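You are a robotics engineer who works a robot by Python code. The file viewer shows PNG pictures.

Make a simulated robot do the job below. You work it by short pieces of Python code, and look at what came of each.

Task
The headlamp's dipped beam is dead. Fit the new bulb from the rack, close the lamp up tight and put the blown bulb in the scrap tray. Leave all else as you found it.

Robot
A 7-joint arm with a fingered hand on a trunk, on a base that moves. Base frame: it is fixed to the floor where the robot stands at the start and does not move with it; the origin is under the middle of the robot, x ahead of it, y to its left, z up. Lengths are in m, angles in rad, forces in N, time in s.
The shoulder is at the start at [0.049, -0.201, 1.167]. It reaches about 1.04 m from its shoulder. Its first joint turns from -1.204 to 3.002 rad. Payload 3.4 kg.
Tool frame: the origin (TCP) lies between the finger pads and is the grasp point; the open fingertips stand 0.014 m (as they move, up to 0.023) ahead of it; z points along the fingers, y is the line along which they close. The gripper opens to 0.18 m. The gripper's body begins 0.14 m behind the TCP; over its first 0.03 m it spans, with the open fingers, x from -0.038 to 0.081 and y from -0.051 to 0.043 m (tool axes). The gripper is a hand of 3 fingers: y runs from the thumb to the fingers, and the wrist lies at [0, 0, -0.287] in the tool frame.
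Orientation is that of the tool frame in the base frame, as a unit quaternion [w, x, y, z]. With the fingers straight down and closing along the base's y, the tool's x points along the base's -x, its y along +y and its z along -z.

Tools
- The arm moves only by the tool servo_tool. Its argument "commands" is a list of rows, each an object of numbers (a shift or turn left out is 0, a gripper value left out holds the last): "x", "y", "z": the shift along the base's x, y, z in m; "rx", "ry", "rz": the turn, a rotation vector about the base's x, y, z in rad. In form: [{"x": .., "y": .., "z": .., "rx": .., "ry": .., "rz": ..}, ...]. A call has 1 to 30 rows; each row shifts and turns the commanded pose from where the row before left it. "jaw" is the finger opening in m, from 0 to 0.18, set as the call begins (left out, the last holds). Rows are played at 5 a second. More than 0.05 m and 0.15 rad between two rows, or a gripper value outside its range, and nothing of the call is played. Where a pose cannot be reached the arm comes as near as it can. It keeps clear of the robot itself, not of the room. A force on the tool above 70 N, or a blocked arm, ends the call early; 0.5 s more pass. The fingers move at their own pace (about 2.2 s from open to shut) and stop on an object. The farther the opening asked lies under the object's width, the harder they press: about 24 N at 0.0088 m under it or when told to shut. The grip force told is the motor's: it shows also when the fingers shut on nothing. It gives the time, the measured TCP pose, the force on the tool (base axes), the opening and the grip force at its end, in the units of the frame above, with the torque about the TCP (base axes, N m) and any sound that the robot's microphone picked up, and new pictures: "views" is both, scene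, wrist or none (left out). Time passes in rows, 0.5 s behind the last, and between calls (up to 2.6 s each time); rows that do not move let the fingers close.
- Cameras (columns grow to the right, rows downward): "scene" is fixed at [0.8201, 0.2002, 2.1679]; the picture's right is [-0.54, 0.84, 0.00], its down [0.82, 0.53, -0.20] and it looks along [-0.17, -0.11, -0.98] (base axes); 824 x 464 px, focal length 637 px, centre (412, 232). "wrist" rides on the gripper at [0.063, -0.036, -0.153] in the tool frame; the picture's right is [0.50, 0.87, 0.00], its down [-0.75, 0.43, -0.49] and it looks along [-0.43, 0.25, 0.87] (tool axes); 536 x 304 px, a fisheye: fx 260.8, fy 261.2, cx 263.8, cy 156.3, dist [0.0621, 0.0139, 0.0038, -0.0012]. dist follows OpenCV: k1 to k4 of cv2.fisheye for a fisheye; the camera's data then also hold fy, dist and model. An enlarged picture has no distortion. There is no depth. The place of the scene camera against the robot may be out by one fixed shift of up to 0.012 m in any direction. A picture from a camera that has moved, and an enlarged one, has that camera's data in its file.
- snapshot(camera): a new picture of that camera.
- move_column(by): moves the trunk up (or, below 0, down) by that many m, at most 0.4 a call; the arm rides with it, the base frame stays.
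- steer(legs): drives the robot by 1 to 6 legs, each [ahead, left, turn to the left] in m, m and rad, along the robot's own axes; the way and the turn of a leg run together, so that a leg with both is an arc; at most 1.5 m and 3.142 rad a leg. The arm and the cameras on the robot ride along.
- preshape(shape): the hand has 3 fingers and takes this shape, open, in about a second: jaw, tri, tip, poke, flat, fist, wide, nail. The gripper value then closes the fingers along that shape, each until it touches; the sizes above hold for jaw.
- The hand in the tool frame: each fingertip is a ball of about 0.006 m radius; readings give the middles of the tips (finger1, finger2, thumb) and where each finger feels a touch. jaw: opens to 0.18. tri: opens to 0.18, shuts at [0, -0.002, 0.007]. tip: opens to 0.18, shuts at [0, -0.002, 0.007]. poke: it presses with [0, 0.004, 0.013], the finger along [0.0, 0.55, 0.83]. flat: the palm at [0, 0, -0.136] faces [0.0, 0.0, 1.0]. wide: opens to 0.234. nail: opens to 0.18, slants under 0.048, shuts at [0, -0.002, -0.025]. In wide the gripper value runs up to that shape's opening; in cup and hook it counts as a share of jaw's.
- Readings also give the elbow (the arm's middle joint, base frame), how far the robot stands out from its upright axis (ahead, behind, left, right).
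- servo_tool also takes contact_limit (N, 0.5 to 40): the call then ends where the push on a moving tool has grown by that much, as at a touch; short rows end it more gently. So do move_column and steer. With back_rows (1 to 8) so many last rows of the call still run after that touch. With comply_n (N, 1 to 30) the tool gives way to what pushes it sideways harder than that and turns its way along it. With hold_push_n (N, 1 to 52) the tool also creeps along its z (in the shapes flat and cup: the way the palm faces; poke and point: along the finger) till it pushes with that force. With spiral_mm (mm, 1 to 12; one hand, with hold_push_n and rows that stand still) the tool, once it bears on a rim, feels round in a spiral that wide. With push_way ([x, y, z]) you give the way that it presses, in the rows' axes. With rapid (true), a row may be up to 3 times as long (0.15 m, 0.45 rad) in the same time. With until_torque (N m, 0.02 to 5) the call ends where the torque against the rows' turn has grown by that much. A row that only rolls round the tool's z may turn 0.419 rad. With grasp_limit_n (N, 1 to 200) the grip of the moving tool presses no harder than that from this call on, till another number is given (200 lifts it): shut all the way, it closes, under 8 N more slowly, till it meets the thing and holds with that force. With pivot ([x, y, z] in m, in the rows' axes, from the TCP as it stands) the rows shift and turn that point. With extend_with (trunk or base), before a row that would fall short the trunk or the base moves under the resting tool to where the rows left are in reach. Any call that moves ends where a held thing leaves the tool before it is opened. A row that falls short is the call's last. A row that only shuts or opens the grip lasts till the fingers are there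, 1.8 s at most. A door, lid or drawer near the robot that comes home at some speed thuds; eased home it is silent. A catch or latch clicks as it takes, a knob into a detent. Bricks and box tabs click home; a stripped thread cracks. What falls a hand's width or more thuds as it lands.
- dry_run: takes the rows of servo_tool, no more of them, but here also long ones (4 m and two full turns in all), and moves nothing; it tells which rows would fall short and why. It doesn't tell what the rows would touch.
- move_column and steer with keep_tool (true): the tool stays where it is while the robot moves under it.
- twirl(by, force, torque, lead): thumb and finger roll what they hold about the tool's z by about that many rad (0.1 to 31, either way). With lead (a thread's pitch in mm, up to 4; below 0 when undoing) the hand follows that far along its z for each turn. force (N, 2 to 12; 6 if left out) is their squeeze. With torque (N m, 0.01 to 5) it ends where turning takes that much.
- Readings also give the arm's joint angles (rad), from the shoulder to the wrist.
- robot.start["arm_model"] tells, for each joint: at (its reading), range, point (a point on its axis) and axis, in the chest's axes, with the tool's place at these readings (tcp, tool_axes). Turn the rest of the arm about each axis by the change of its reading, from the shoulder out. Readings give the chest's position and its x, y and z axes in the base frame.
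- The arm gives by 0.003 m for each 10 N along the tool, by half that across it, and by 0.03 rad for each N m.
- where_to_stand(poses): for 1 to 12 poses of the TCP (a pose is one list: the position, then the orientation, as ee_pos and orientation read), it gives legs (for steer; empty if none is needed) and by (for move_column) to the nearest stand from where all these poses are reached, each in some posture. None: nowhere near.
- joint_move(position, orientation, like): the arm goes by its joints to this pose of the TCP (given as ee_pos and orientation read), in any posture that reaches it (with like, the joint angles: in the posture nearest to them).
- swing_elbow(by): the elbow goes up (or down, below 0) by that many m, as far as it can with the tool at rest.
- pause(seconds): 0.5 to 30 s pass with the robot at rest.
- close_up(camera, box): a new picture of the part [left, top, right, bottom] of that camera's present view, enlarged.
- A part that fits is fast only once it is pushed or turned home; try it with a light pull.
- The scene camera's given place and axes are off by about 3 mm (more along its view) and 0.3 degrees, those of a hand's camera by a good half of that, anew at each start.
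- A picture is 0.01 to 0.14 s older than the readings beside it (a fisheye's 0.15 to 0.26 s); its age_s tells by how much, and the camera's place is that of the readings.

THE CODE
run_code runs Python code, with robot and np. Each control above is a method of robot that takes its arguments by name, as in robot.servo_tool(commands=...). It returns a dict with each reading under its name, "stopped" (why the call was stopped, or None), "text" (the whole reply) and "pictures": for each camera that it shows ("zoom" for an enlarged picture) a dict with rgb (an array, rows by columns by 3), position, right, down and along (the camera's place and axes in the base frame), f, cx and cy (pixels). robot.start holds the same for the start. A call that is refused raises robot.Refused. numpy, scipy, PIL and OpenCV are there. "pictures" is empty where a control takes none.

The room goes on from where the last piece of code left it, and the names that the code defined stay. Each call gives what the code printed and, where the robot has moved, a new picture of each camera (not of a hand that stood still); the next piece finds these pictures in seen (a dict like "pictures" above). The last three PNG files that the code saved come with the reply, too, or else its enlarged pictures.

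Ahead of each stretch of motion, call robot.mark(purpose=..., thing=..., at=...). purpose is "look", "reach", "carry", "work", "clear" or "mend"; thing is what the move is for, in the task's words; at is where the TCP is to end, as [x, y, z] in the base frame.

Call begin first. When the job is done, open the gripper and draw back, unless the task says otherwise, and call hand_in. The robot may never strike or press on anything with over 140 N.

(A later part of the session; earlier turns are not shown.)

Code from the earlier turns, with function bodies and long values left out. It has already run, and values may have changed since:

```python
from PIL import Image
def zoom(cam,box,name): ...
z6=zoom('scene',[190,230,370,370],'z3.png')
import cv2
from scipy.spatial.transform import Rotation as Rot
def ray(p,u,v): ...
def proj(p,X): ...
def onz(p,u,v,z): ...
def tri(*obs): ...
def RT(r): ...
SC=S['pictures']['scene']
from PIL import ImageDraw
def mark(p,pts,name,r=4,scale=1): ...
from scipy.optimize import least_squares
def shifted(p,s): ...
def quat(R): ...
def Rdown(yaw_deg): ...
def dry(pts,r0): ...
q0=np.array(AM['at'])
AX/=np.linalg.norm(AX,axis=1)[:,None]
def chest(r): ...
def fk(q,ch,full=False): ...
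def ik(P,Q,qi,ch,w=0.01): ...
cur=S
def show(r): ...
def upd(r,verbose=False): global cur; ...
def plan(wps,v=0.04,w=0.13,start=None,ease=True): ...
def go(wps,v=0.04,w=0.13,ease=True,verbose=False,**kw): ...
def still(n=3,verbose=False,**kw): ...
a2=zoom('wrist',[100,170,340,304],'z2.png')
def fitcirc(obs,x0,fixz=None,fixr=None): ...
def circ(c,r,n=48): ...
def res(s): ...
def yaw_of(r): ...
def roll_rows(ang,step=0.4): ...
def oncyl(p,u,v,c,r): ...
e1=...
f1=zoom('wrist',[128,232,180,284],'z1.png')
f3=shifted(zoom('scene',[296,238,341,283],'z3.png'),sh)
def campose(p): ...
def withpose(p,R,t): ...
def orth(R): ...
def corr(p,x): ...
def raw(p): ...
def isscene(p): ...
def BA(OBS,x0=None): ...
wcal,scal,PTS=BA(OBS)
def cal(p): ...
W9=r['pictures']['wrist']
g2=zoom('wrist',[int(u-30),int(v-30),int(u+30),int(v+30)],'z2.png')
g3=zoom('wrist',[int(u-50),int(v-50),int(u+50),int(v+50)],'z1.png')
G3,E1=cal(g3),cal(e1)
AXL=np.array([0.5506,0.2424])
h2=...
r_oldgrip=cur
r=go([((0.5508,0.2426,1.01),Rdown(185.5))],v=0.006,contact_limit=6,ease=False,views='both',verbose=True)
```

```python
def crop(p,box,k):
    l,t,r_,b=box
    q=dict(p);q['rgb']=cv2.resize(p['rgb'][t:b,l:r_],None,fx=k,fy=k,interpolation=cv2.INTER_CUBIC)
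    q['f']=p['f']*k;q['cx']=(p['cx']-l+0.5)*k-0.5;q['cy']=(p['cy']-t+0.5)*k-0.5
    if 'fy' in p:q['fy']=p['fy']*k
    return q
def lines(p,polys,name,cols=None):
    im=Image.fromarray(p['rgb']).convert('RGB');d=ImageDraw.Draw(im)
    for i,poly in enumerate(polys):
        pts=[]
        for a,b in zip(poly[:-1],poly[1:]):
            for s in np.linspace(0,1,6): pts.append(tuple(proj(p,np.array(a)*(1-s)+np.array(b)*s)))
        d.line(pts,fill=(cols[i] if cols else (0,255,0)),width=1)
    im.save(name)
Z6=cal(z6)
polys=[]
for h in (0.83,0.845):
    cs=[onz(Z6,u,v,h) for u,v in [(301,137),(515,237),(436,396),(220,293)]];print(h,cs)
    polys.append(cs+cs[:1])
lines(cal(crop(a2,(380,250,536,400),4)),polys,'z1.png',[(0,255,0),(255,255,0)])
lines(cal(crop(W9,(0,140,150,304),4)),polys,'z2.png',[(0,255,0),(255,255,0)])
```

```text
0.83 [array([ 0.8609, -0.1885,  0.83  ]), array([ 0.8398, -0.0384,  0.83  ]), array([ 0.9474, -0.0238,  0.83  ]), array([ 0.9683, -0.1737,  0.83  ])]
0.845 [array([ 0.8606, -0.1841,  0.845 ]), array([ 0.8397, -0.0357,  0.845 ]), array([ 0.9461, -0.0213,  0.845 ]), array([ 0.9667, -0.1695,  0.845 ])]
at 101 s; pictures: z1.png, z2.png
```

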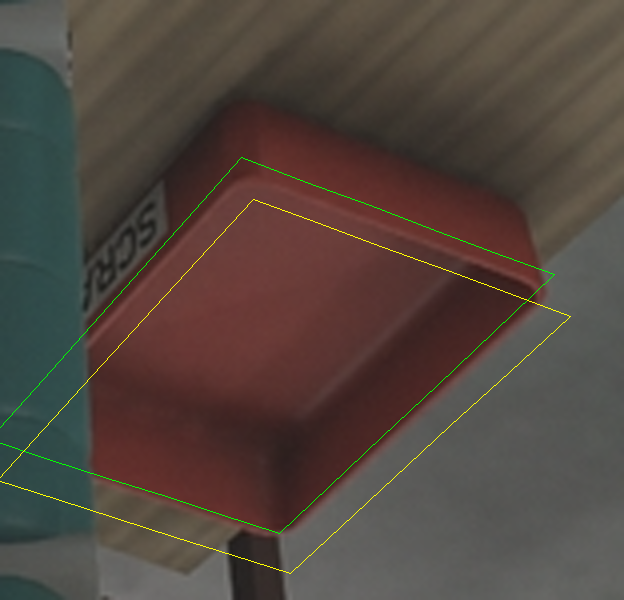

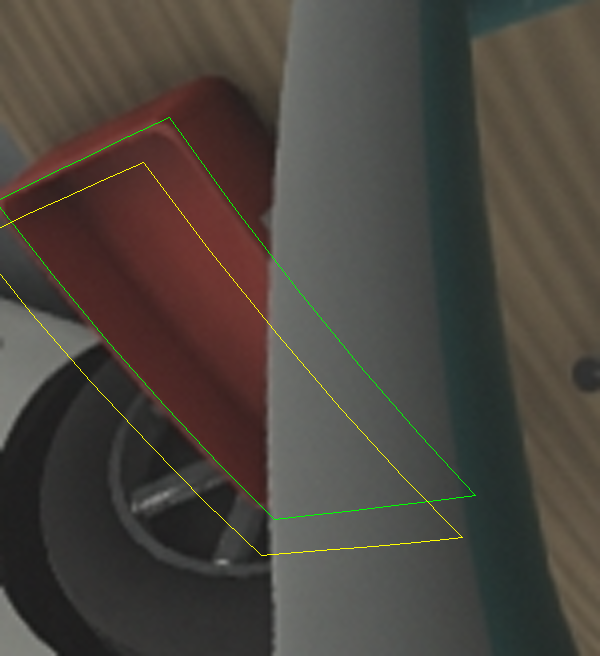

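```python
def Rtilt(az,tau,yaw=None):  # fingers lean by tau toward heading az; yaw: heading of tool y before leaning
    if yaw is None: yaw=az+180
    a=np.radians(az);return Rot.from_rotvec(np.radians(tau)*np.array([np.sin(a),-np.cos(a),0])).as_matrix()@Rdown(yaw)
print(Rtilt(20,45)[:,2])
wpsT=[((0.65,0.175,1.025),Rtilt(20,10,189)),((0.80,-0.02,0.975),Rtilt(20,33,196)),((0.888,-0.116,0.90),Rtilt(20,45)),((0.888,-0.116,0.866),Rtilt(20,45))]
rows=plan(wpsT);print(len(rows),robot.dry_run(commands=rows)['text'])
q=np.array(cur['joint angles'])
for P,Q in wpsT+[((0.74,-0.09,0.825),Rtilt(25,40)),((0.5,-0.18,0.93),Rtilt(25,-35)),((0.5,-0.18,0.87),Rtilt(25,-35)),((0.5,-0.18,0.87),Rtilt(-20,-35)),((0.5,-0.18,0.87),Rtilt(-50,-35))]:
    q,e,er=ik(np.array(P),Q,q,chest(cur));print(P,q,round(e,4),round(er,4),fk(q,chest(cur),True)[2][3])
```

```text
[ 0.6645  0.2418 -0.7071]
16 every row is in reach
fingertips at the last pose, as now bent (base frame): [[0.892, -0.126, 0.857], [0.883, -0.105, 0.856], [0.897, -0.113, 0.868]]
(0.65, 0.175, 1.025) [ 1.8364 -0.031  -1.4531  1.2802  1.5594 -1.6282 -1.9825] 0.0 0.0 [ 0.4259 -0.1577  1.2391]
(0.8, -0.02, 0.975) [ 1.6734  0.4618 -1.5318  1.5528  1.1711 -1.1973 -2.2604] 0.0 0.0 [ 0.4073 -0.3443  1.1742]
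(0.888, -0.116, 0.9) [ 1.5073  0.5666 -1.5718  1.3728  0.9939 -0.7868 -2.4633] 0.0 0.0 [ 0.3862 -0.381   1.1162]
(0.888, -0.116, 0.866) [ 1.4588  0.5552 -1.5834  1.3438  0.95   -0.7398 -2.447 ] 0.0 0.0 [ 0.3851 -0.3771  1.0991]
(0.74, -0.09, 0.825) [ 1.3693  0.7649 -1.6085  1.8416  0.7592 -0.8903 -2.2386] 0.0 0.0 [ 0.335  -0.4448  1.0814]
(0.5, -0.18, 0.93) [ 1.7781  0.5387 -1.6803  1.6014  2.0419 -2.0071 -2.4488] 0.0 0.0 [ 0.3934 -0.3716  1.2056]
(0.5, -0.18, 0.87) [ 1.6956  0.5296 -1.721   1.5929  1.9601 -1.9297 -2.4758] 0.0 0.0 [ 0.3967 -0.3685  1.1758]
(0.5, -0.18, 0.87) [ 1.7031  0.7361 -1.7029  1.5748  2.164  -1.6992 -1.9509] 0.0 0.0 [ 0.355  -0.4363  1.1774]
(0.5, -0.18, 0.87) [ 1.7212  0.9452 -1.7157  1.7425  2.2008 -1.4314 -1.5518] 0.0 0.0 [ 0.2995 -0.4949  1.1794]
at 101 s; pictures: scene, wrist
```

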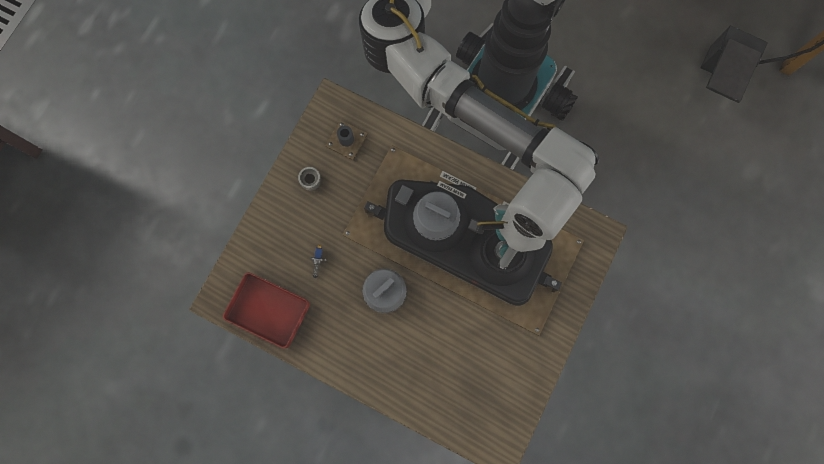

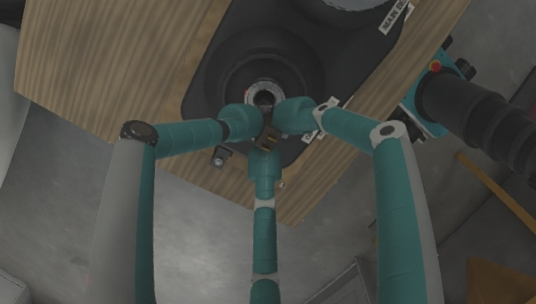

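```python
robot.mark(purpose='carry',thing='blown bulb',at=[0.888,-0.116,0.852])
r=go(wpsT,views='both');print(r['fingertips'])
r_tray=r
u,v=proj(cal(SC),np.array(r['ee_pos']))
i1=zoom('scene',[int(u-45),int(v-55),int(u+45),int(v+35)],'z1.png')
i2=zoom('wrist',[195,55,335,195],'z2.png')
i3=zoom('scene',[488,232,523,267],'z3.png')
```

```text
t 105.0 pos [ 0.8888 -0.1174  0.8664] zaxis [ 0.6625  0.2367 -0.7107] yaw_y -160.4 F [-0.4, 0.1, 0.6] T [0.01, -0.03, 0.02] gap 0.0121 grip 12.2 stopped None
    touch: [[0.0069, 0.0073, 0.0071], [-0.0091, 0.0071, 0.0072], [0.0002, -0.0041, 0.0061]]
[[0.0108, 0.0071, 0.0063], [-0.0119, 0.0077, 0.0065], [0.0, -0.0074, 0.0066]]
z1.png (464, 824, 3) {'position': array([0.8201, 0.2002, 2.1679]), 'right': array([-0.5394,  0.8421,  0.    ]), 'down': array([ 0.8248,  0.5283, -0.2016]), 'along': array([-0.1698, -0.1088, -0.9795]), 'f': 3286.2, 'cx': 1185.3, 'cy': -61.9, 'age_s': 0.141}
z2.png (536, 536, 3) {'position': array([ 0.8318, -0.2042,  1.0018]), 'right': array([-0.4119, -0.6771, -0.61  ]), 'down': array([-0.8715,  0.4883,  0.0465]), 'along': array([ 0.2663,  0.5507, -0.791 ]), 'f': 938.6, 'cx': 263.2, 'cy': 390.3, 'age_s': 0.18}
z3.png (464, 824, 3) {'position': array([0.8201, 0.2002, 2.1679]), 'right': array([-0.5394,  0.8421,  0.    ]), 'down': array([ 0.8248,  0.5283, -0.2016]), 'along': array([-0.1698, -0.1088, -0.9795]), 'f': 8450.3, 'cx': -827.5, 'cy': -0.0, 'age_s': 0.141}
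at 105 s; pictures: scene, wrist, z1.png, z2.png, z3.png
```

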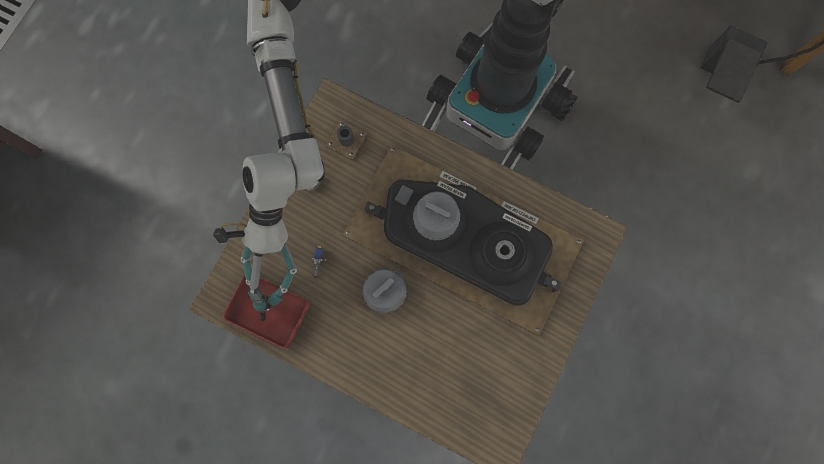

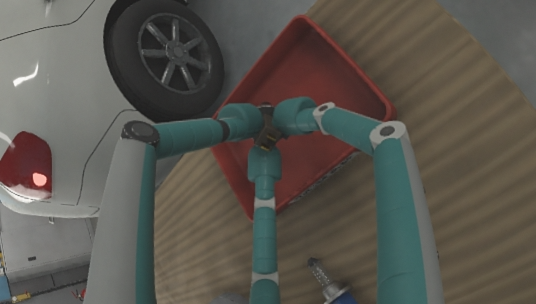

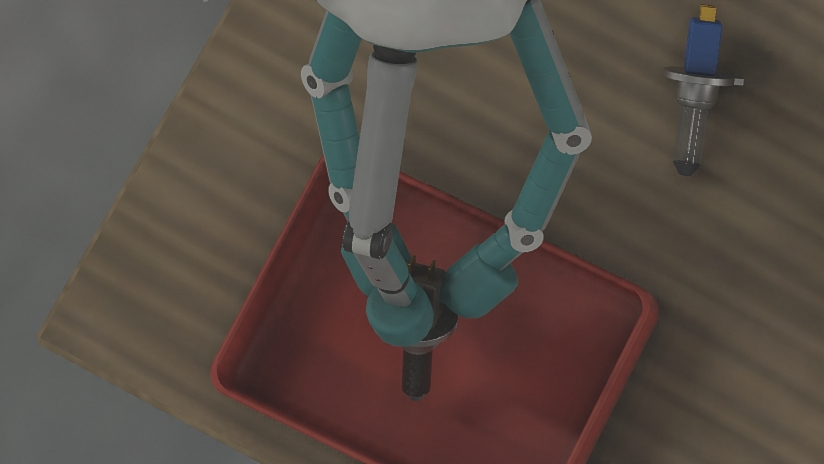

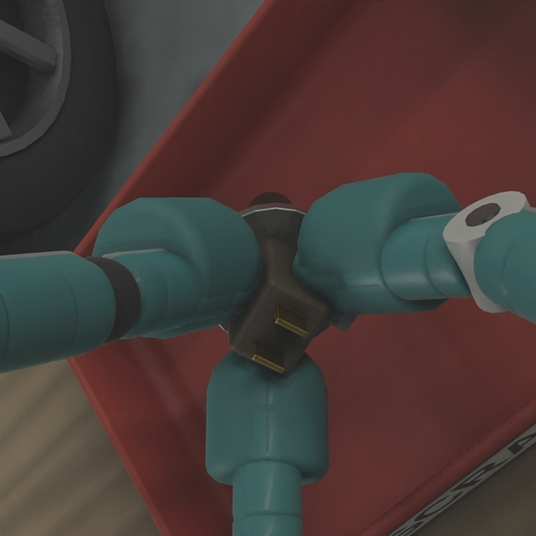

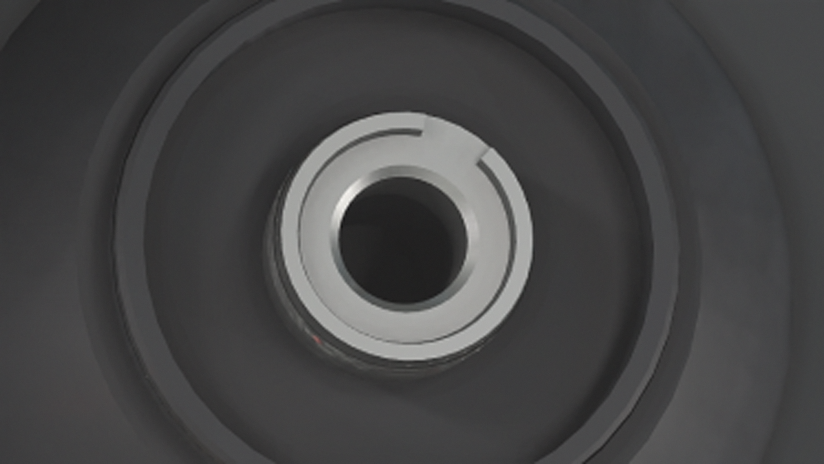

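```python
j1=zoom('scene',[250,282,290,322],'z1.png')
j2=zoom('wrist',[295,244,365,304],'z2.png')
r=upd(robot.servo_tool(commands=[{'z':-0.003}]*7,contact_limit=2,views='none'),True)
```

```text
z1.png (464, 824, 3) {'position': array([0.8201, 0.2002, 2.1679]), 'right': array([-0.5394,  0.8421,  0.    ]), 'down': array([ 0.8248,  0.5283, -0.2016]), 'along': array([-0.1698, -0.1088, -0.9795]), 'f': 7394.0, 'cx': 2059.2, 'cy': -580.0, 'age_s': 0.141}
z2.png (536, 536, 3) {'position': array([ 0.8318, -0.2042,  1.0018]), 'right': array([-0.4119, -0.6771, -0.61  ]), 'down': array([-0.8715,  0.4883,  0.0465]), 'along': array([ 0.2663,  0.5507, -0.791 ]), 'f': 1673.5, 'cx': -207.7, 'cy': -564.7, 'age_s': 0.18}
t: 107.5
ee_pos: [0.888, -0.1149, 0.8467]
orientation: [-0.312, 0.755, -0.533, 0.219]
wrist_force: [0.0, 0.3, 1.1]
ft_torque: [0.03, -0.02, 0.01]
finger_gap: 0.0124
gripper_force: 11.7
shape: jaw
fingertips: [[0.0108, 0.0071, 0.0063], [-0.0119, 0.0077, 0.0065], [0.0, -0.0074, 0.0066]]
touch: [[0.0067, 0.0071, 0.0078], [-0.0094, 0.0073, 0.0074], [-0.0003, -0.0044, 0.0075]]
joint angles: [1.443, 0.553, -1.595, 1.349, 0.915, -0.73, -2.414]
elbow: [0.3822, -0.378, 1.0928]
joints allow a turn about the tool's z of: [6.283, -1.396]
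trunk travel left (down, up): [-0.275, 0.267]
robot x, y, heading: [-0.0011, -0.0016, 0.001]
stands out: [0.906, 0.256, 0.239, 0.453]
chest position: [0.0342, -0.0039, 1.169]
chest axes: [[0.995, 0.0004, -0.0995], [0.0, 1.0, 0.0037], [0.0995, -0.0037, 0.995]]
stopped in row 7: the force on the tool changed by as much as was asked; the commanded pose now lies on the row's line, as far along as the tool got
at 107 s; pictures: scene, wrist, z1.png, z2.png
```

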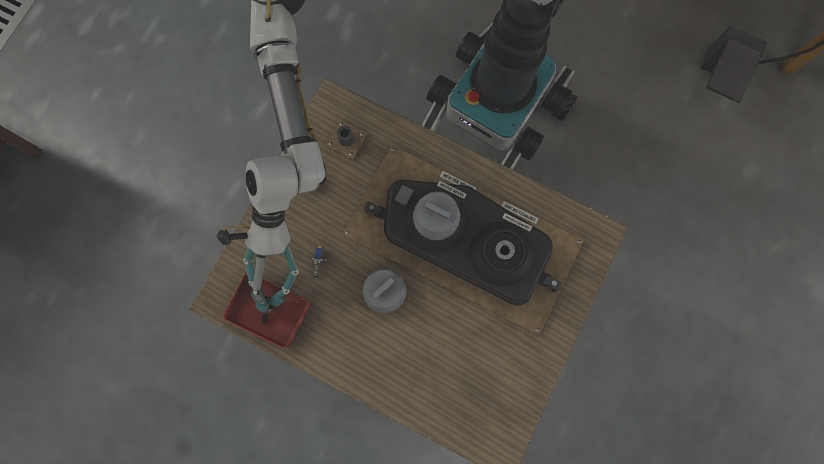

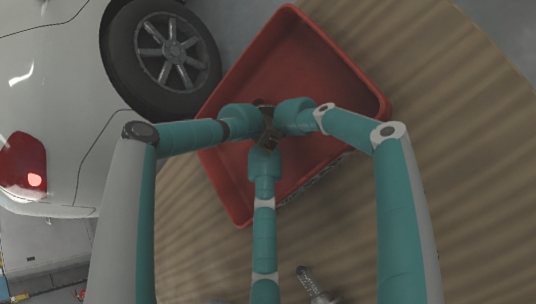

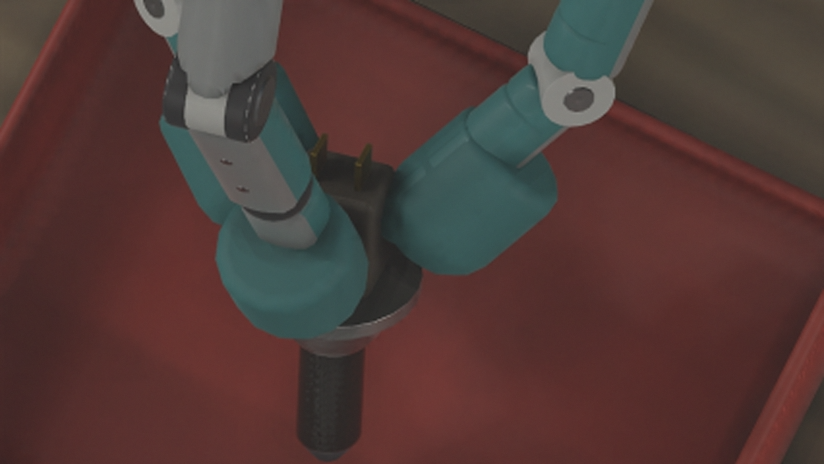

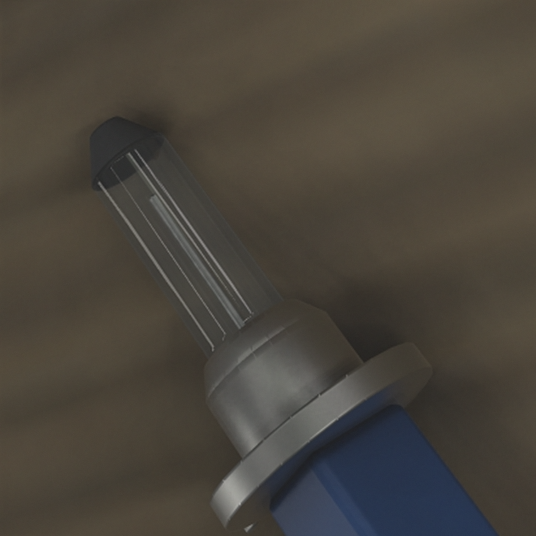

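```python
def ringpts(r,z,n=24): 
    a=np.linspace(0,2*np.pi,n+1);return [np.array([r*np.cos(t),r*np.sin(t),z]) for t in a]
def box(x,y,z0,z1,cx=0,cy=0):
    c=[(-x,-y),(x,-y),(x,y),(-x,y)]
    P=[[np.array([cx+a,cy+b,z]) for a,b in c+c[:1]] for z in (z0,z1)]
    return P+[[np.array([cx+a,cy+b,z0]),np.array([cx+a,cy+b,z1])] for a,b in c]
PH=0.030;LT=0.0395
def bulbmodel():
    return [ringpts(0.015,0),ringpts(0.015,-0.0025),ringpts(0.0082,-0.011),ringpts(0.006,-0.034),ringpts(0.003,-LT)]+box(0.0065,0.0085,0,0.022)+box(0.003,0.0003,0.022,PH,cy=0.004)+box(0.003,0.0003,0.022,PH,cy=-0.004)+box(0.0018,0.003,-0.0025,0,cx=0.0166)
def drawbulb(p,Rb,pb,name):
    lines(p,[[Rb@x+pb for x in poly] for poly in bulbmodel()],name)
def fitbulb(obs,Rb,pb,extra=None):
    def f(x):
        R=Rot.from_rotvec(x[3:]).as_matrix()@Rb;t=pb+x[:3]
        out=[(proj(p,R@np.array(m)+t)-[u,v]) for p,m,u,v in obs]
        out=np.concatenate(out)
        return out if extra is None else np.r_[out,extra(R,t)]
    s=least_squares(f,np.zeros(6),x_scale=[.001]*3+[.03]*3)
    print('res',np.round(s.fun,1))
    return Rot.from_rotvec(s.x[3:]).as_matrix()@Rb,pb+s.x[:3]
F1,G2,F3,J2=cal(f1),cal(g2),cal(f3),cal(j2)
zb_=np.array([-np.cos(.44)*.966,-np.sin(.44)*.966,.259]);xb_=np.array([-np.sin(.44),np.cos(.44),0])
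Rb0=np.array([xb_,np.cross(zb_,xb_),zb_]).T
obs=[(F1,(-.003,-.004,PH),373,239),(F1,(.003,-.004,PH),414,259),(F1,(-.003,.004,PH),398,168),(F1,(.003,.004,PH),438,188),
(G2,(-.003,-.004,PH),379,232),(G2,(.003,-.004,PH),411,251),(G2,(-.003,.004,PH),396,178),(G2,(.003,.004,PH),427,197),
(F3,(-.003,-.004,PH),408,74),(F3,(.003,-.004,PH),438,77),(F3,(0,0,-LT),376,410),(F3,(.0184,-.003,-.00125),493,227),(J2,(0,0,-LT),108,126),(G2,(0,0,-.034),136,311)]
RbN,pbN=fitbulb(obs,Rb0,np.array([0.757,-0.08,0.817]));print(RbN,pbN)
print('az',np.degrees(np.arctan2(-RbN[1,2],-RbN[0,2])),'pitch',np.degrees(np.arcsin(RbN[2,2])),'lowest flange',min((RbN@x+pbN)[2] for x in ringpts(.015,-.0025)),'lowest tip',min((RbN@x+pbN)[2] for x in ringpts(.006,-.034)))
drawbulb(G2,RbN,pbN,'z1.png');drawbulb(F3,RbN,pbN,'z2.png');drawbulb(J2,RbN,pbN,'z3.png')
```

```text
res [-3.7 -0.4 -1.1 -1.7 -3.7 -0.8 -1.5 -1.6  1.3  0.8  3.4  0.   2.1  2.2  4.2  1.7  1.  -1.2  0.  -0.1 -2.5 -5.8 -3.1  8.8 -0.5  0.9  4.1  1.6]
[[-0.4381 -0.1231 -0.8906]
 [ 0.8757 -0.2823 -0.3918]
 [-0.2031 -0.9515  0.2314]] [ 0.7577 -0.0806  0.8166]
az 23.748286106613474 pitch 13.381665896875486 lowest flange 0.8014302740133822 lowest tip 0.8028851034959434
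at 107 s; pictures: z1.png, z2.png, z3.png
```

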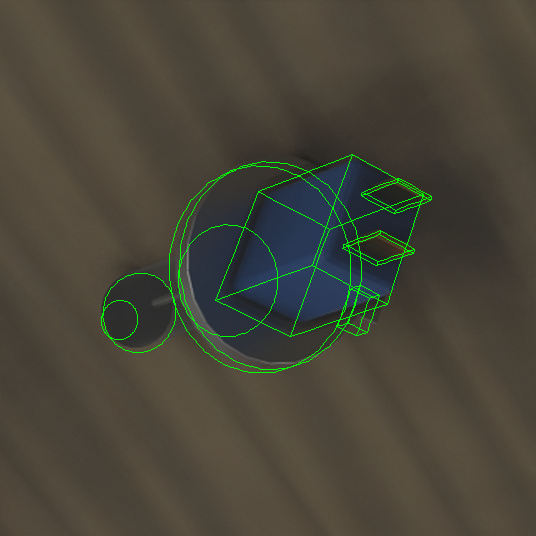

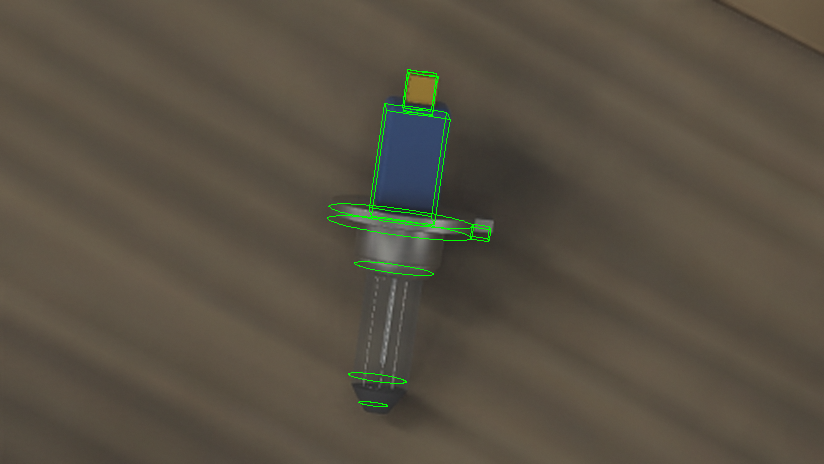

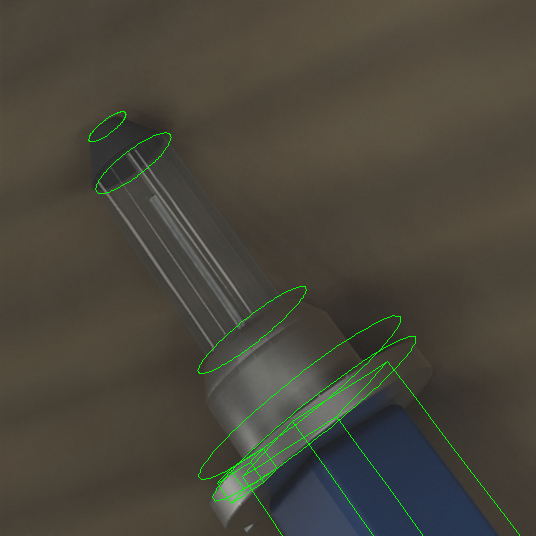

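```python
PH=0.028;LT=0.0425
def bulbmodel():
    return [ringpts(0.015,0),ringpts(0.015,-0.0025),ringpts(0.0085,-0.011),ringpts(0.006,-0.037),ringpts(0.003,-LT)]+box(0.0065,0.0085,0,0.0215)+box(0.003,0.0003,0.0215,PH,cy=0.004)+box(0.003,0.0003,0.0215,PH,cy=-0.004)+box(0.0018,0.003,-0.0025,0,cx=0.0166)
obs=[(F1,(-.003,-.004,PH),373,239),(F1,(.003,-.004,PH),414,259),(F1,(-.003,.004,PH),398,168),(F1,(.003,.004,PH),438,188),
(G2,(-.003,-.004,PH),379,232),(G2,(.003,-.004,PH),411,251),(G2,(-.003,.004,PH),396,178),(G2,(.003,.004,PH),427,197),
(F3,(-.003,-.004,PH),408,74),(F3,(.003,-.004,PH),438,77),(F3,(0,0,-LT),376,410),(F3,(.0184,-.003,-.00125),493,227),(J2,(0,0,-LT),108,126),(G2,(0,0,-.037),136,311)]
RbN,pbN=fitbulb(obs,RbN,pbN);print(RbN,pbN)
drawbulb(G2,RbN,pbN,'z1.png');drawbulb(J2,RbN,pbN,'z2.png')
Rt,pt=RT(r_tray)
def infinger(p,u,v,az,off=0.0,R=Rt,P=pt):
    er=R@np.array([np.cos(np.radians(az)),np.sin(np.radians(az)),0]);n=np.cross(R[:,2],er)
    o,d=ray(p,u,v)
    if n@d>0:n=-n
    X=o+d*((P+n*off-o)@n)/(d@n);return np.round(np.array([(X-P)@er,(X-P)@R[:,2]])*1000,1),round(float(abs(n@d)),2)
J1=cal(j1);I1=cal(i1)
for uv in [(385,205),(388,232),(400,250),(425,266),(450,275),(475,272),(555,205),(555,178),(540,155),(470,112),(400,165)]: print(uv,infinger(J1,*uv,150))
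print('joints',infinger(J1,579,99,150,0.006),infinger(I1,574,140,150,0.008),infinger(I1,525,20,150))
print('tip ball reading',np.hypot(-.0119,.0077),.0065, proj(J1,pt+Rt@np.array([-.0119,.0077,.0065])))
mark(J1,[pt+Rt@np.array(t) for t in r_tray['fingertips']]+[pt],'z3.png')
```

```text
res [-3.8 -0.4 -1.2 -1.4 -3.1 -0.7 -0.8 -1.2  1.2  0.7  3.3  0.2  2.6  2.1  4.8  1.9  0.7 -1.7 -0.2 -0.8 -1.7 -1.9 -1.2 -1.8 -2.8 -4.4  3.5  0.8]
[[-0.4417 -0.1326 -0.8874]
 [ 0.8755 -0.2797 -0.3941]
 [-0.1959 -0.951   0.2397]] [ 0.7557 -0.0814  0.8169]
(385, 205) (array([10.4,  3. ]), 0.73)
(388, 232) (array([11.2,  9.4]), 0.73)
(400, 250) (array([13.4, 14. ]), 0.73)
(425, 266) (array([18. , 18.5]), 0.73)
(450, 275) (array([22.5, 21.4]), 0.72)
(475, 272) (array([26.9, 21.4]), 0.72)
(555, 205) (array([40.5,  7.7]), 0.73)
(555, 178) (array([40.2,  1.3]), 0.73)
(540, 155) (array([37.3, -4.5]), 0.73)
(470, 112) (array([ 24.5, -16.4]), 0.74)
(400, 165) (array([12.7, -6. ]), 0.73)
joints (array([ 42.1, -21.9]), 0.74) (array([ 57.1, -72.1]), 0.75) (array([  37.1, -126.4]), 0.78)
tip ball reading 0.014173919711921612 0.0065 [405.0275 214.7955]
at 107 s; pictures: z1.png, z2.png, z3.png
```

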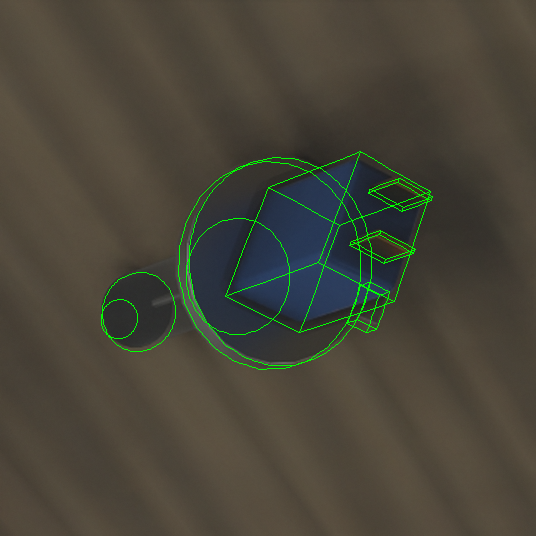

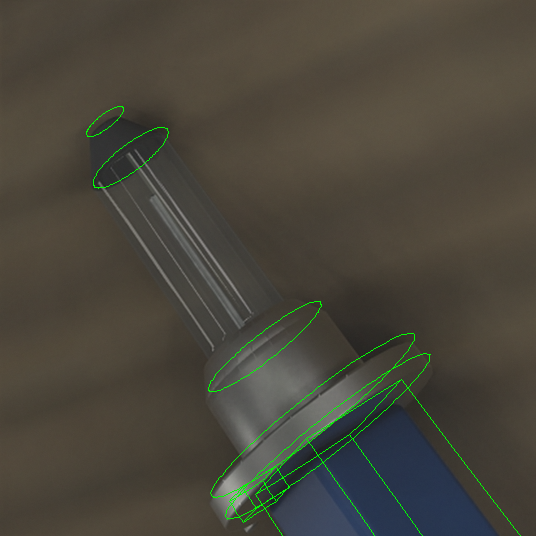

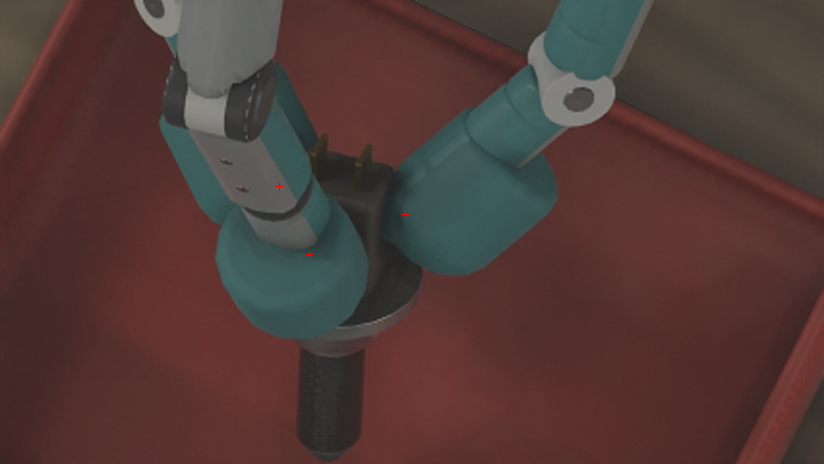

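```python
from scipy.spatial import ConvexHull
def tipspheres(tip,az,par):
    al,off,s0,L,rho,rs=par
    er=np.array([np.cos(np.radians(az)),np.sin(np.radians(az)),0]);ez=np.array([0,0,1.]);et=np.cross(ez,er)
    back=np.sin(al)*er-np.cos(al)*ez;out=np.cos(al)*er+np.sin(al)*ez
    c=np.array(tip)+off*out;a=np.linspace(0,2*np.pi,16,endpoint=False)
    P=[c+s*back+rho*(np.cos(t)*out+np.sin(t)*et) for s in np.linspace(s0,s0+L,5) for t in a]+[c+s0*back]
    return np.array(P),rs
U=np.random.RandomState(0).randn(150,3);U/=np.linalg.norm(U,axis=1)[:,None]
def silh(p,R,P,tip,az,par):
    C,rs=tipspheres(tip,az,par);C=np.r_[C[:16],C[64:80]]
    X=(C[:,None]+rs*U[None]).reshape(-1,3)@R.T+P
    Rc,tc=campose(p);c=(X-tc)@Rc;uv=np.c_[p['cx']+p['f']*c[:,0]/c[:,2],p['cy']+p['f']*c[:,1]/c[:,2]]
    return ConvexHull(uv)
R2,P2=RT(r_oldgrip);H2=cal(h2);I2=cal(i2)
tt=r_tray['fingertips'];to=r_oldgrip['fingertips']
data=[(J1,Rt,pt,tt[1],150,[(400,250),(425,266),(450,275),(475,272),(515,240),(555,205),(555,178),(540,155)]),
(J1,Rt,pt,tt[2],270,[(217,260),(225,292),(255,325),(295,338),(335,328),(362,300),(225,215)]),
(I2,Rt,pt,tt[0],30,[(305,212),(340,186),(415,173),(450,185),(335,312),(380,314)]),
(I2,Rt,pt,tt[2],270,[(255,225),(225,202),(140,197),(105,215),(155,338),(215,325)]),
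(I2,Rt,pt,tt[1],150,[(207,400),(206,465),(327,400),(328,465),(220,363)])]
def fpar(x):
    out=[]
    for p,R,P,tip,az,pts in data:
        h=silh(p,R,P,tip,az,x);out+=[np.max(h.equations@np.array([u,v,1.])) for u,v in pts]
    return np.array(out)
s=least_squares(fpar,[0.62,0.007,0.001,0.017,0.008,0.004],x_scale=[.1,.002,.002,.002,.002,.002],diff_step=0.02);TP=s.x;print(TP,np.round(s.fun,1))
C,rs=tipspheres([0,-0.012,0.0065],270,TP);print('lowest z',C[:,2].max()+rs,'outer r',-C[:,1].min()+rs,'inner r',-C[:,1].max()-rs)
for nm,p,ds in (('z1.png',J1,data[:2]),('z2.png',I2,data[2:])):
    im=Image.fromarray(p['rgb']).convert('RGB');d=ImageDraw.Draw(im)
    for pp,R,P,tip,az,pts in ds:
        h=silh(pp,R,P,tip,az,TP);v=h.points[h.vertices];d.line([tuple(x) for x in np.r_[v,v[:1]]],fill=(255,255,0))
    im.save(nm)
ch=chest(cur)
def armcaps(q,ch):
    P,Q,pts=fk(q,ch,True);w=pts[5]
    # joint axes now
    R=np.eye(3);ax=[]
    for i in range(7):
        ax.append(ch[0]@R@AX[i]);R=R@Rot.from_rotvec(AX[i]*(q[i]-q0[i])).as_matrix()
    fe=pts[4]+ax[4]*((w-pts[4])@ax[4])
    return dict(fore=(pts[4],fe,0.042),j6=(fe,w+0.02*ax[5],0.05),hand=(w,P-0.15*Q[:,2],0.048),cam=(P+Q@np.array([.063,-.036,-.16]),)*2+(0.028,),elbow=(pts[3],pts[3],0.085))
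qn=np.array(cur['joint angles'])
for tau in (50,55,60,65):
    qi=qn.copy();qi[6]+=np.radians(236)
    q,e,er=ik(np.array([0.736,-0.09,0.829]),Rtilt(24,tau,-36),qi,ch)
    cp=armcaps(q,ch);print(tau,q,round(e,4),{k:(np.round(a,3),np.round(b,3)) for k,(a,b,r_) in cp.items() if k in('j6','elbow')})
for th in (0,10,15,20,25):
    q,e,er=ik(np.array([0.5506,0.2424,0.955]),Rtilt(275,th,35),np.array([1.77,-0.2,-1.48,1.3,1.64,-1.66,0.87]),ch);print(th,q,round(e,4))
    q,e,er=ik(np.array([0.5506,0.2424,1.005]),Rtilt(275,th,35),q,ch);print('   up',q,round(e,4))
```

```text
[0.6857 0.004  0.0031 0.0149 0.0069 0.0053] [ 3.6  2.1  3.7  6.1 10.4 13.6  4.5 -4.6 -6.4 -6.5 -3.7 -4.1 -0.7 -0.8  1.3  0.  -4.6 -0.7  2.2  2.7 -1.2 -6.7 -9.8 -8.9  3.6 10.9  1.5  3.5  6.2
 -7.5 -3.8 -4.2]
lowest z 0.01629404121583456 outer r 0.037096633754965025 inner r 0.00635848149387533
50 [ 1.1841  0.8167 -1.4951  1.9059  0.438  -0.8231  2.0776] 0.0 {'j6': (array([ 0.488, -0.163,  0.97 ]), array([ 0.549, -0.184,  1.027])), 'elbow': (array([ 0.305, -0.463,  1.035]), array([ 0.305, -0.463,  1.035]))}
55 [ 1.069   0.8255 -1.417   1.9031  0.2821 -0.7674  2.1164] 0.0 {'j6': (array([ 0.478, -0.17 ,  0.946]), array([ 0.534, -0.19 ,  1.008])), 'elbow': (array([ 0.288, -0.465,  1.01 ]), array([ 0.288, -0.465,  1.01 ]))}
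60 [ 0.9361  0.8185 -1.3122  1.8876  0.1291 -0.707   2.1411] 0.0 {'j6': (array([ 0.469, -0.175,  0.921]), array([ 0.521, -0.196,  0.988])), 'elbow': (array([ 0.268, -0.464,  0.982]), array([ 0.268, -0.464,  0.982]))}
65 [ 0.78    0.7867 -1.1682  1.8619 -0.011  -0.6396  2.1329] 0.0 {'j6': (array([ 0.463, -0.178,  0.897]), array([ 0.509, -0.201,  0.966])), 'elbow': (array([ 0.245, -0.455,  0.947]), array([ 0.245, -0.455,  0.947]))}
0 [ 1.7646 -0.1901 -1.485   1.2811  1.6431 -1.6657  0.8676] 0.0
   up [ 1.833  -0.2054 -1.4294  1.2353  1.6898 -1.7277  0.8504] 0.0
10 [ 1.7985 -0.3432 -1.5419  1.0808  1.6461 -1.7884  0.812 ] 0.0
   up [ 1.8707 -0.3605 -1.4871  1.0278  1.6827 -1.8501  0.7849] 0.0
15 [ 1.7955 -0.4014 -1.5561  1.0102  1.6207 -1.8499  0.7919] 0.0036
   up [ 1.8924 -0.4014 -1.5329  0.9876  1.6961 -1.8812  0.7734] 0.0058
20 [ 1.7884 -0.4014 -1.5635  1.0429  1.5961 -1.893   0.8152] 0.0149
   up [ 1.8868 -0.4014 -1.5411  1.0224  1.6734 -1.9216  0.7965] 0.017
25 [ 1.7791 -0.4014 -1.5705  1.0726  1.5713 -1.9379  0.8341] 0.0264
   up [ 1.8789 -0.4014 -1.5487  1.0545  1.6501 -1.9642  0.8156] 0.0283
at 107 s; pictures: z1.png, z2.png
```

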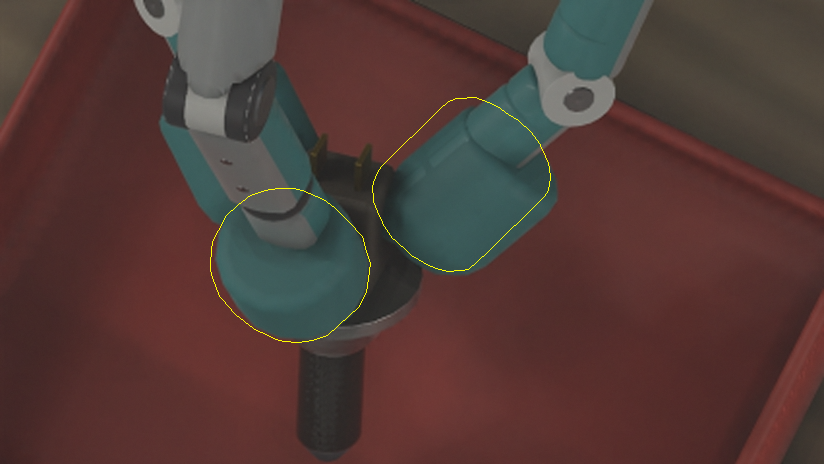

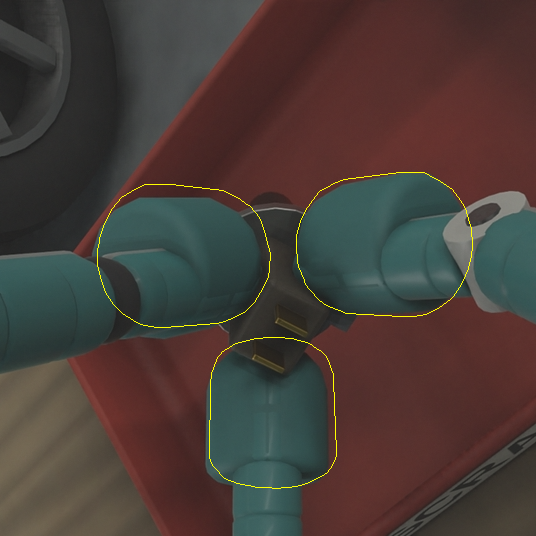

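```python
TPm=[0.68,0.0052,0.0025,0.0149,0.0066,0.0053]
def sdf_box(X,c,h):
    d=np.abs(X-c)-h;return np.linalg.norm(np.maximum(d,0),axis=1)+np.minimum(d.max(1),0)
def sdf_cyl(X,r,z0,z1):
    d=np.c_[np.hypot(X[:,0],X[:,1])-r,np.abs(X[:,2]-(z0+z1)/2)-abs(z1-z0)/2];return np.linalg.norm(np.maximum(d,0),axis=1)+np.minimum(d.max(1),0)
def bulb_sdf(X):
    return dict(block=sdf_box(X,np.array([0,0,.01075]),np.array([.0065,.0085,.01075])),flange=sdf_cyl(X,.015,-.0025,0),tab=sdf_box(X,np.array([.0166,0,-.00125]),np.array([.0018,.003,.00125])),pins=sdf_box(X,np.array([0,0,.025]),np.array([.003,.0043,.003])),glass=sdf_cyl(X,.006,-.0425,-.012))
def finger(R,P,r,az):
    tip=np.array([r*np.cos(np.radians(az)),r*np.sin(np.radians(az)),0.0065])
    C,rs=tipspheres(tip,az,TPm);C=np.r_[C,[tip]];return C@R.T+P,rs
ZT=0.802
def simgrasp(R,P,ropen,Rb=None,pb=None):
    Rb=RbN if Rb is None else Rb;pb=pbN if pb is None else pb
    out=[]
    for az in (30,150,270):
        C,rs=finger(R,P,ropen,az);d=bulb_sdf((C-pb)@Rb)
        low=C[:,2].min()-rs-ZT;cl=min(v.min() for v in d.values())-rs
        for r in np.arange(ropen,0.003,-0.0004):
            C,rs=finger(R,P,r,az);X=(C-pb)@Rb;d=bulb_sdf(X);k=min(d,key=lambda k:d[k].min())
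            if d[k].min()<rs-0.001:break
        i=d[k].argmin()
        out.append('f%d table %.1f clear %.1f | r %.1f %s at %s flange %.1f glass %.1f'%(az,low*1e3,cl*1e3,r*1e3,k,np.round(X[i]*1e3,1),(min(d['flange'].min(),d['tab'].min())-rs)*1e3,(d['glass'].min()-rs)*1e3))
    return out
AZ=np.degrees(np.arctan2(-RbN[1,2],-RbN[0,2]));print(AZ)
def grasp_pose(tau,s,h,roll=0,lat=0):
    R=Rtilt(AZ,tau,AZ-60)
    R=Rot.from_rotvec(np.radians(roll)*R[:,2]).as_matrix()@R
    left=np.array([-np.sin(np.radians(AZ)),np.cos(np.radians(AZ)),0]);up=np.cross(-RbN[:,2],left)
    c=pbN+RbN[:,2]*s+up*h+left*lat
    return R,c-0.0065*R[:,2]
for tau in (55,62):
  for s_,h_,roll in ((0.013,0.004,0),(0.015,0.004,0),(0.015,0.006,0),(0.015,0.005,-6)):
    R,P=grasp_pose(tau,s_,h_,roll);print(tau,s_,h_,roll,P);print('   '+'\n   '.join(simgrasp(R,P,0.020)))
```

```text
23.94473571703358
55 0.013 0.004 0 [ 0.7402 -0.0883  0.8277]
   f30 table 33.0 clear 4.3 | r 9.6 block at [ -2.6 -12.7   9.5] flange 0.7 glass 14.3
   f150 table -1.1 clear 3.4 | r 14.8 block at [-10.5   9.3  19. ] flange 9.2 glass 23.3
   f270 table -1.1 clear 6.1 | r 12.4 block at [10.7  1.2 18.5] flange 6.6 glass 22.4
55 0.015 0.004 0 [ 0.7384 -0.0891  0.8281]
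   f30 table 33.5 clear 5.6 | r 9.6 block at [ -2.6 -12.7  11.5] flange 1.2 glass 15.6
   f150 table -0.6 clear 3.4 | r 14.8 block at [-10.5   9.3  21. ] flange 11.0 glass 25.2
   f270 table -0.6 clear 6.1 | r 12.4 block at [10.7  1.2 20.5] flange 8.5 glass 24.3
55 0.015 0.006 0 [ 0.7389 -0.0889  0.8301]
   f30 table 35.4 clear 7.1 | r 7.2 block at [ -2.6 -12.5  12.4] flange 1.4 glass 16.1
   f150 table 1.3 clear 3.3 | r 14.4 block at [-10.6   7.1  20.9] flange 10.7 glass 25.0
   f270 table 1.3 clear 5.7 | r 12.8 block at [10.7 -0.7 20.6] flange 8.6 glass 24.4
55 0.015 0.005 -6 [ 0.7387 -0.089   0.8291]
   f30 table 34.4 clear 6.4 | r 8.4 block at [ -1.7 -12.7  12. ] flange 1.3 glass 15.9
   f150 table 2.4 clear 4.8 | r 12.8 block at [-10.6   6.3  20.2] flange 9.3 glass 24.1
   f270 table -1.5 clear 4.8 | r 13.2 block at [10.4  1.6 21.1] flange 9.5 glass 24.9
62 0.013 0.004 0 [ 0.7398 -0.0885  0.827 ]
   f30 table 34.3 clear 6.4 | r 9.2 block at [ -2.6 -12.7  10.8] flange 2.3 glass 16.5
   f150 table -1.9 clear 3.5 | r 14.8 block at [-10.4  10.   17.6] flange 8.5 glass 22.5
   f270 table -1.9 clear 6.2 | r 12.0 block at [10.4  1.7 17.5] flange 5.3 glass 21.6
62 0.015 0.004 0 [ 0.7381 -0.0892  0.8275]
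   f30 table 34.8 clear 7.8 | r 9.2 block at [ -2.6 -12.7  12.8] flange 3.2 glass 17.9
   f150 table -1.4 clear 3.5 | r 14.8 block at [-10.4  10.   19.6] flange 10.2 glass 24.4
   f270 table -1.4 clear 6.2 | r 12.0 block at [10.4  1.7 19.5] flange 7.3 glass 23.4
62 0.015 0.006 0 [ 0.7385 -0.0891  0.8294]
   f30 table 36.7 clear 9.2 | r 7.2 block at [ -2.6 -12.7  13.2] flange 3.5 glass 18.3
   f150 table 0.6 clear 3.4 | r 14.4 block at [-10.5   7.8  19.6] flange 9.7 glass 24.2
   f270 table 0.6 clear 5.8 | r 12.8 block at [10.8 -0.  19.6] flange 7.4 glass 23.7
62 0.015 0.005 -6 [ 0.7383 -0.0892  0.8284]
   f30 table 35.6 clear 8.5 | r 8.0 block at [ -1.7 -12.6  13.1] flange 3.3 glass 18.0
   f150 table 1.8 clear 4.8 | r 13.2 block at [-10.8   7.1  19.1] flange 8.8 glass 23.7
   f270 table -2.4 clear 5.0 | r 13.2 block at [10.6  2.3 20. ] flange 8.0 glass 24.0
at 107 s; pictures: none, as the robot has not moved
```

```python
hr=0.832
TC=[onz(Z6,u,v,hr) for u,v in [(301,137),(515,237),(436,396),(220,293)]]
rim=np.concatenate([[a+(b-a)*s for s in np.linspace(0,1,80)] for a,b in zip(TC,TC[1:]+TC[:1])])
cen=np.mean(TC,0);rim=np.r_[rim,rim+(cen-rim)*0.06]
def handspheres(R,P,r):
    Cs=[];Rs=[]
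    for az in (30,150,270):
        C,rs=finger(R,P,r,az);Cs+=list(C);Rs+=[rs]*len(C)
        er=np.array([np.cos(np.radians(az)),np.sin(np.radians(az)),0])
        ch_=[(r+0.015,-0.005),(r+0.027,-0.022),(0.057+0.5*(r-0.014),-0.072),(0.037,-0.126)]
        for (a,b),(c_,d_) in zip(ch_[:-1],ch_[1:]):
            for s in np.linspace(0,1,8):
                Cs.append(P+R@(er*(a+(c_-a)*s)+np.array([0,0,b+(d_-b)*s])));Rs.append(0.0095)
    return np.array(Cs),np.array(Rs)
Rn,Pn=RT(cur)
for r_,dz in ((0.012,0),(0.0205,0),(0.0205,0.004),(0.0205,0.01),(0.025,0.01)):
    C,Rs=handspheres(Rn,Pn+[0,0,dz],r_);print(r_,dz,(np.linalg.norm(C[:,None]-rim[None],axis=2)-Rs[:,None]).min())
RG,PG=grasp_pose(60,0.013,0.0068,-2,0.001);print(PG);print('\n'.join(simgrasp(RG,PG,0.0195)))
PRE=PG-0.035*RG[:,2]
wpsB=[((0.86,-0.115,0.895),Rtilt(20,45,185)),((0.79,-0.11,0.915),Rtilt(22,49,100)),((0.73,-0.10,0.89),Rtilt(23,54,10)),(PRE,RG)]
rows=plan(wpsB,w=0.145);print(len(rows),robot.dry_run(commands=rows[:30])['text'])
print(robot.dry_run(commands=plan(wpsB+[(PG,RG)],w=0.145)[:30])['text'])
```

```text
0.012 0 0.005045128853148737
0.0205 0 0.0005403737485239826
0.0205 0.004 0.004285539280452564
0.0205 0.01 0.008222050647340943
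0.025 0.01 0.0054470337759172415
[ 0.7401 -0.0872  0.8299]
f30 table 36.2 clear 7.7 | r 5.9 block at [ -1.3 -12.5  11.4] flange 1.7 glass 16.2
f150 table 2.0 clear 2.4 | r 15.1 block at [-10.8   6.7  17.9] flange 8.1 glass 22.4
f270 table 0.6 clear 5.8 | r 11.9 block at [10.5 -1.1 17.9] flange 5.9 glass 21.9
31 every row is in reach
fingertips at the last pose, as now bent (base frame): [[0.724, -0.095, 0.858], [0.721, -0.111, 0.841], [0.713, -0.093, 0.843]]
every row is in reach
fingertips at the last pose, as now bent (base frame): [[0.723, -0.095, 0.857], [0.719, -0.111, 0.84], [0.712, -0.094, 0.842]]
at 107 s; pictures: scene, wrist
```

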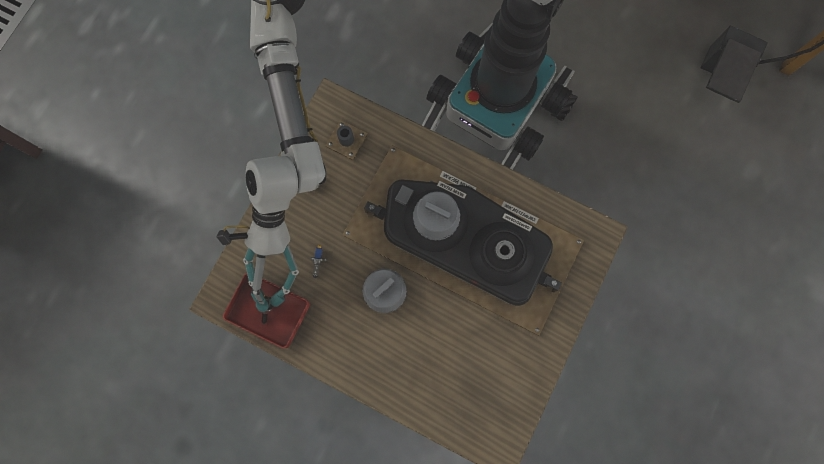

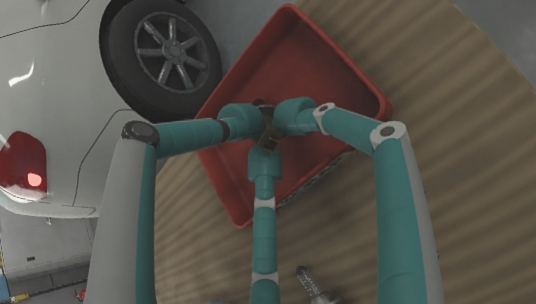

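```python
robot.mark(purpose='clear',thing='blown bulb',at=[0.862,-0.12,0.89])
Rn,Pn=RT(cur)
rows=[{'z':0.002}]*3+plan([((0.862,-0.12,0.89),Rn)],v=0.018,start=(Rn,Pn+[0,0,0.006]),ease=False)
r=upd(robot.servo_tool(commands=rows,jaw=0.028,views='both'),True)
k1=zoom('scene',[215,265,315,355],'z1.png')
k2=zoom('wrist',[285,225,365,304],'z2.png')
```

```text
t: 109.1
ee_pos: [0.8615, -0.1213, 0.8895]
orientation: [-0.311, 0.756, -0.533, 0.219]
wrist_force: [0.3, -0.5, 1.0]
ft_torque: [0.03, 0.01, 0.0]
finger_gap: 0.028
gripper_force: 0.1
shape: jaw
fingertips: [[0.018, 0.0112, 0.0067], [-0.0177, 0.0097, 0.0069], [-0.0003, -0.0202, 0.0085]]
joint angles: [1.489, 0.637, -1.574, 1.513, 0.913, -0.82, -2.368]
elbow: [0.3715, -0.4045, 1.1112]
joints allow a turn about the tool's z of: [6.283, -1.222]
trunk travel left (down, up): [-0.275, 0.267]
robot x, y, heading: [-0.001, -0.0016, 0.001]
stands out: [0.89, 0.256, 0.239, 0.481]
chest position: [0.0343, -0.0042, 1.169]
chest axes: [[0.995, 0.0005, -0.0996], [-0.0001, 1.0, 0.0039], [0.0996, -0.0039, 0.995]]
z1.png (464, 824, 3) {'position': array([0.8201, 0.2002, 2.1679]), 'right': array([-0.5394,  0.8421,  0.    ]), 'down': array([ 0.8248,  0.5283, -0.2016]), 'along': array([-0.1698, -0.1088, -0.9795]), 'f': 3286.2, 'cx': 1169.9, 'cy': -170.1, 'age_s': 0.111}
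z2.png (536, 536, 3) {'position': array([ 0.8051, -0.2101,  1.0251]), 'right': array([-0.4105, -0.677 , -0.611 ]), 'down': array([-0.8718,  0.4879,  0.0452]), 'along': array([ 0.2674,  0.5512, -0.7903]), 'f': 1415.9, 'cx': -105.5, 'cy': -380.4, 'age_s': 0.183}
at 109 s; pictures: scene, wrist, z1.png, z2.png
```

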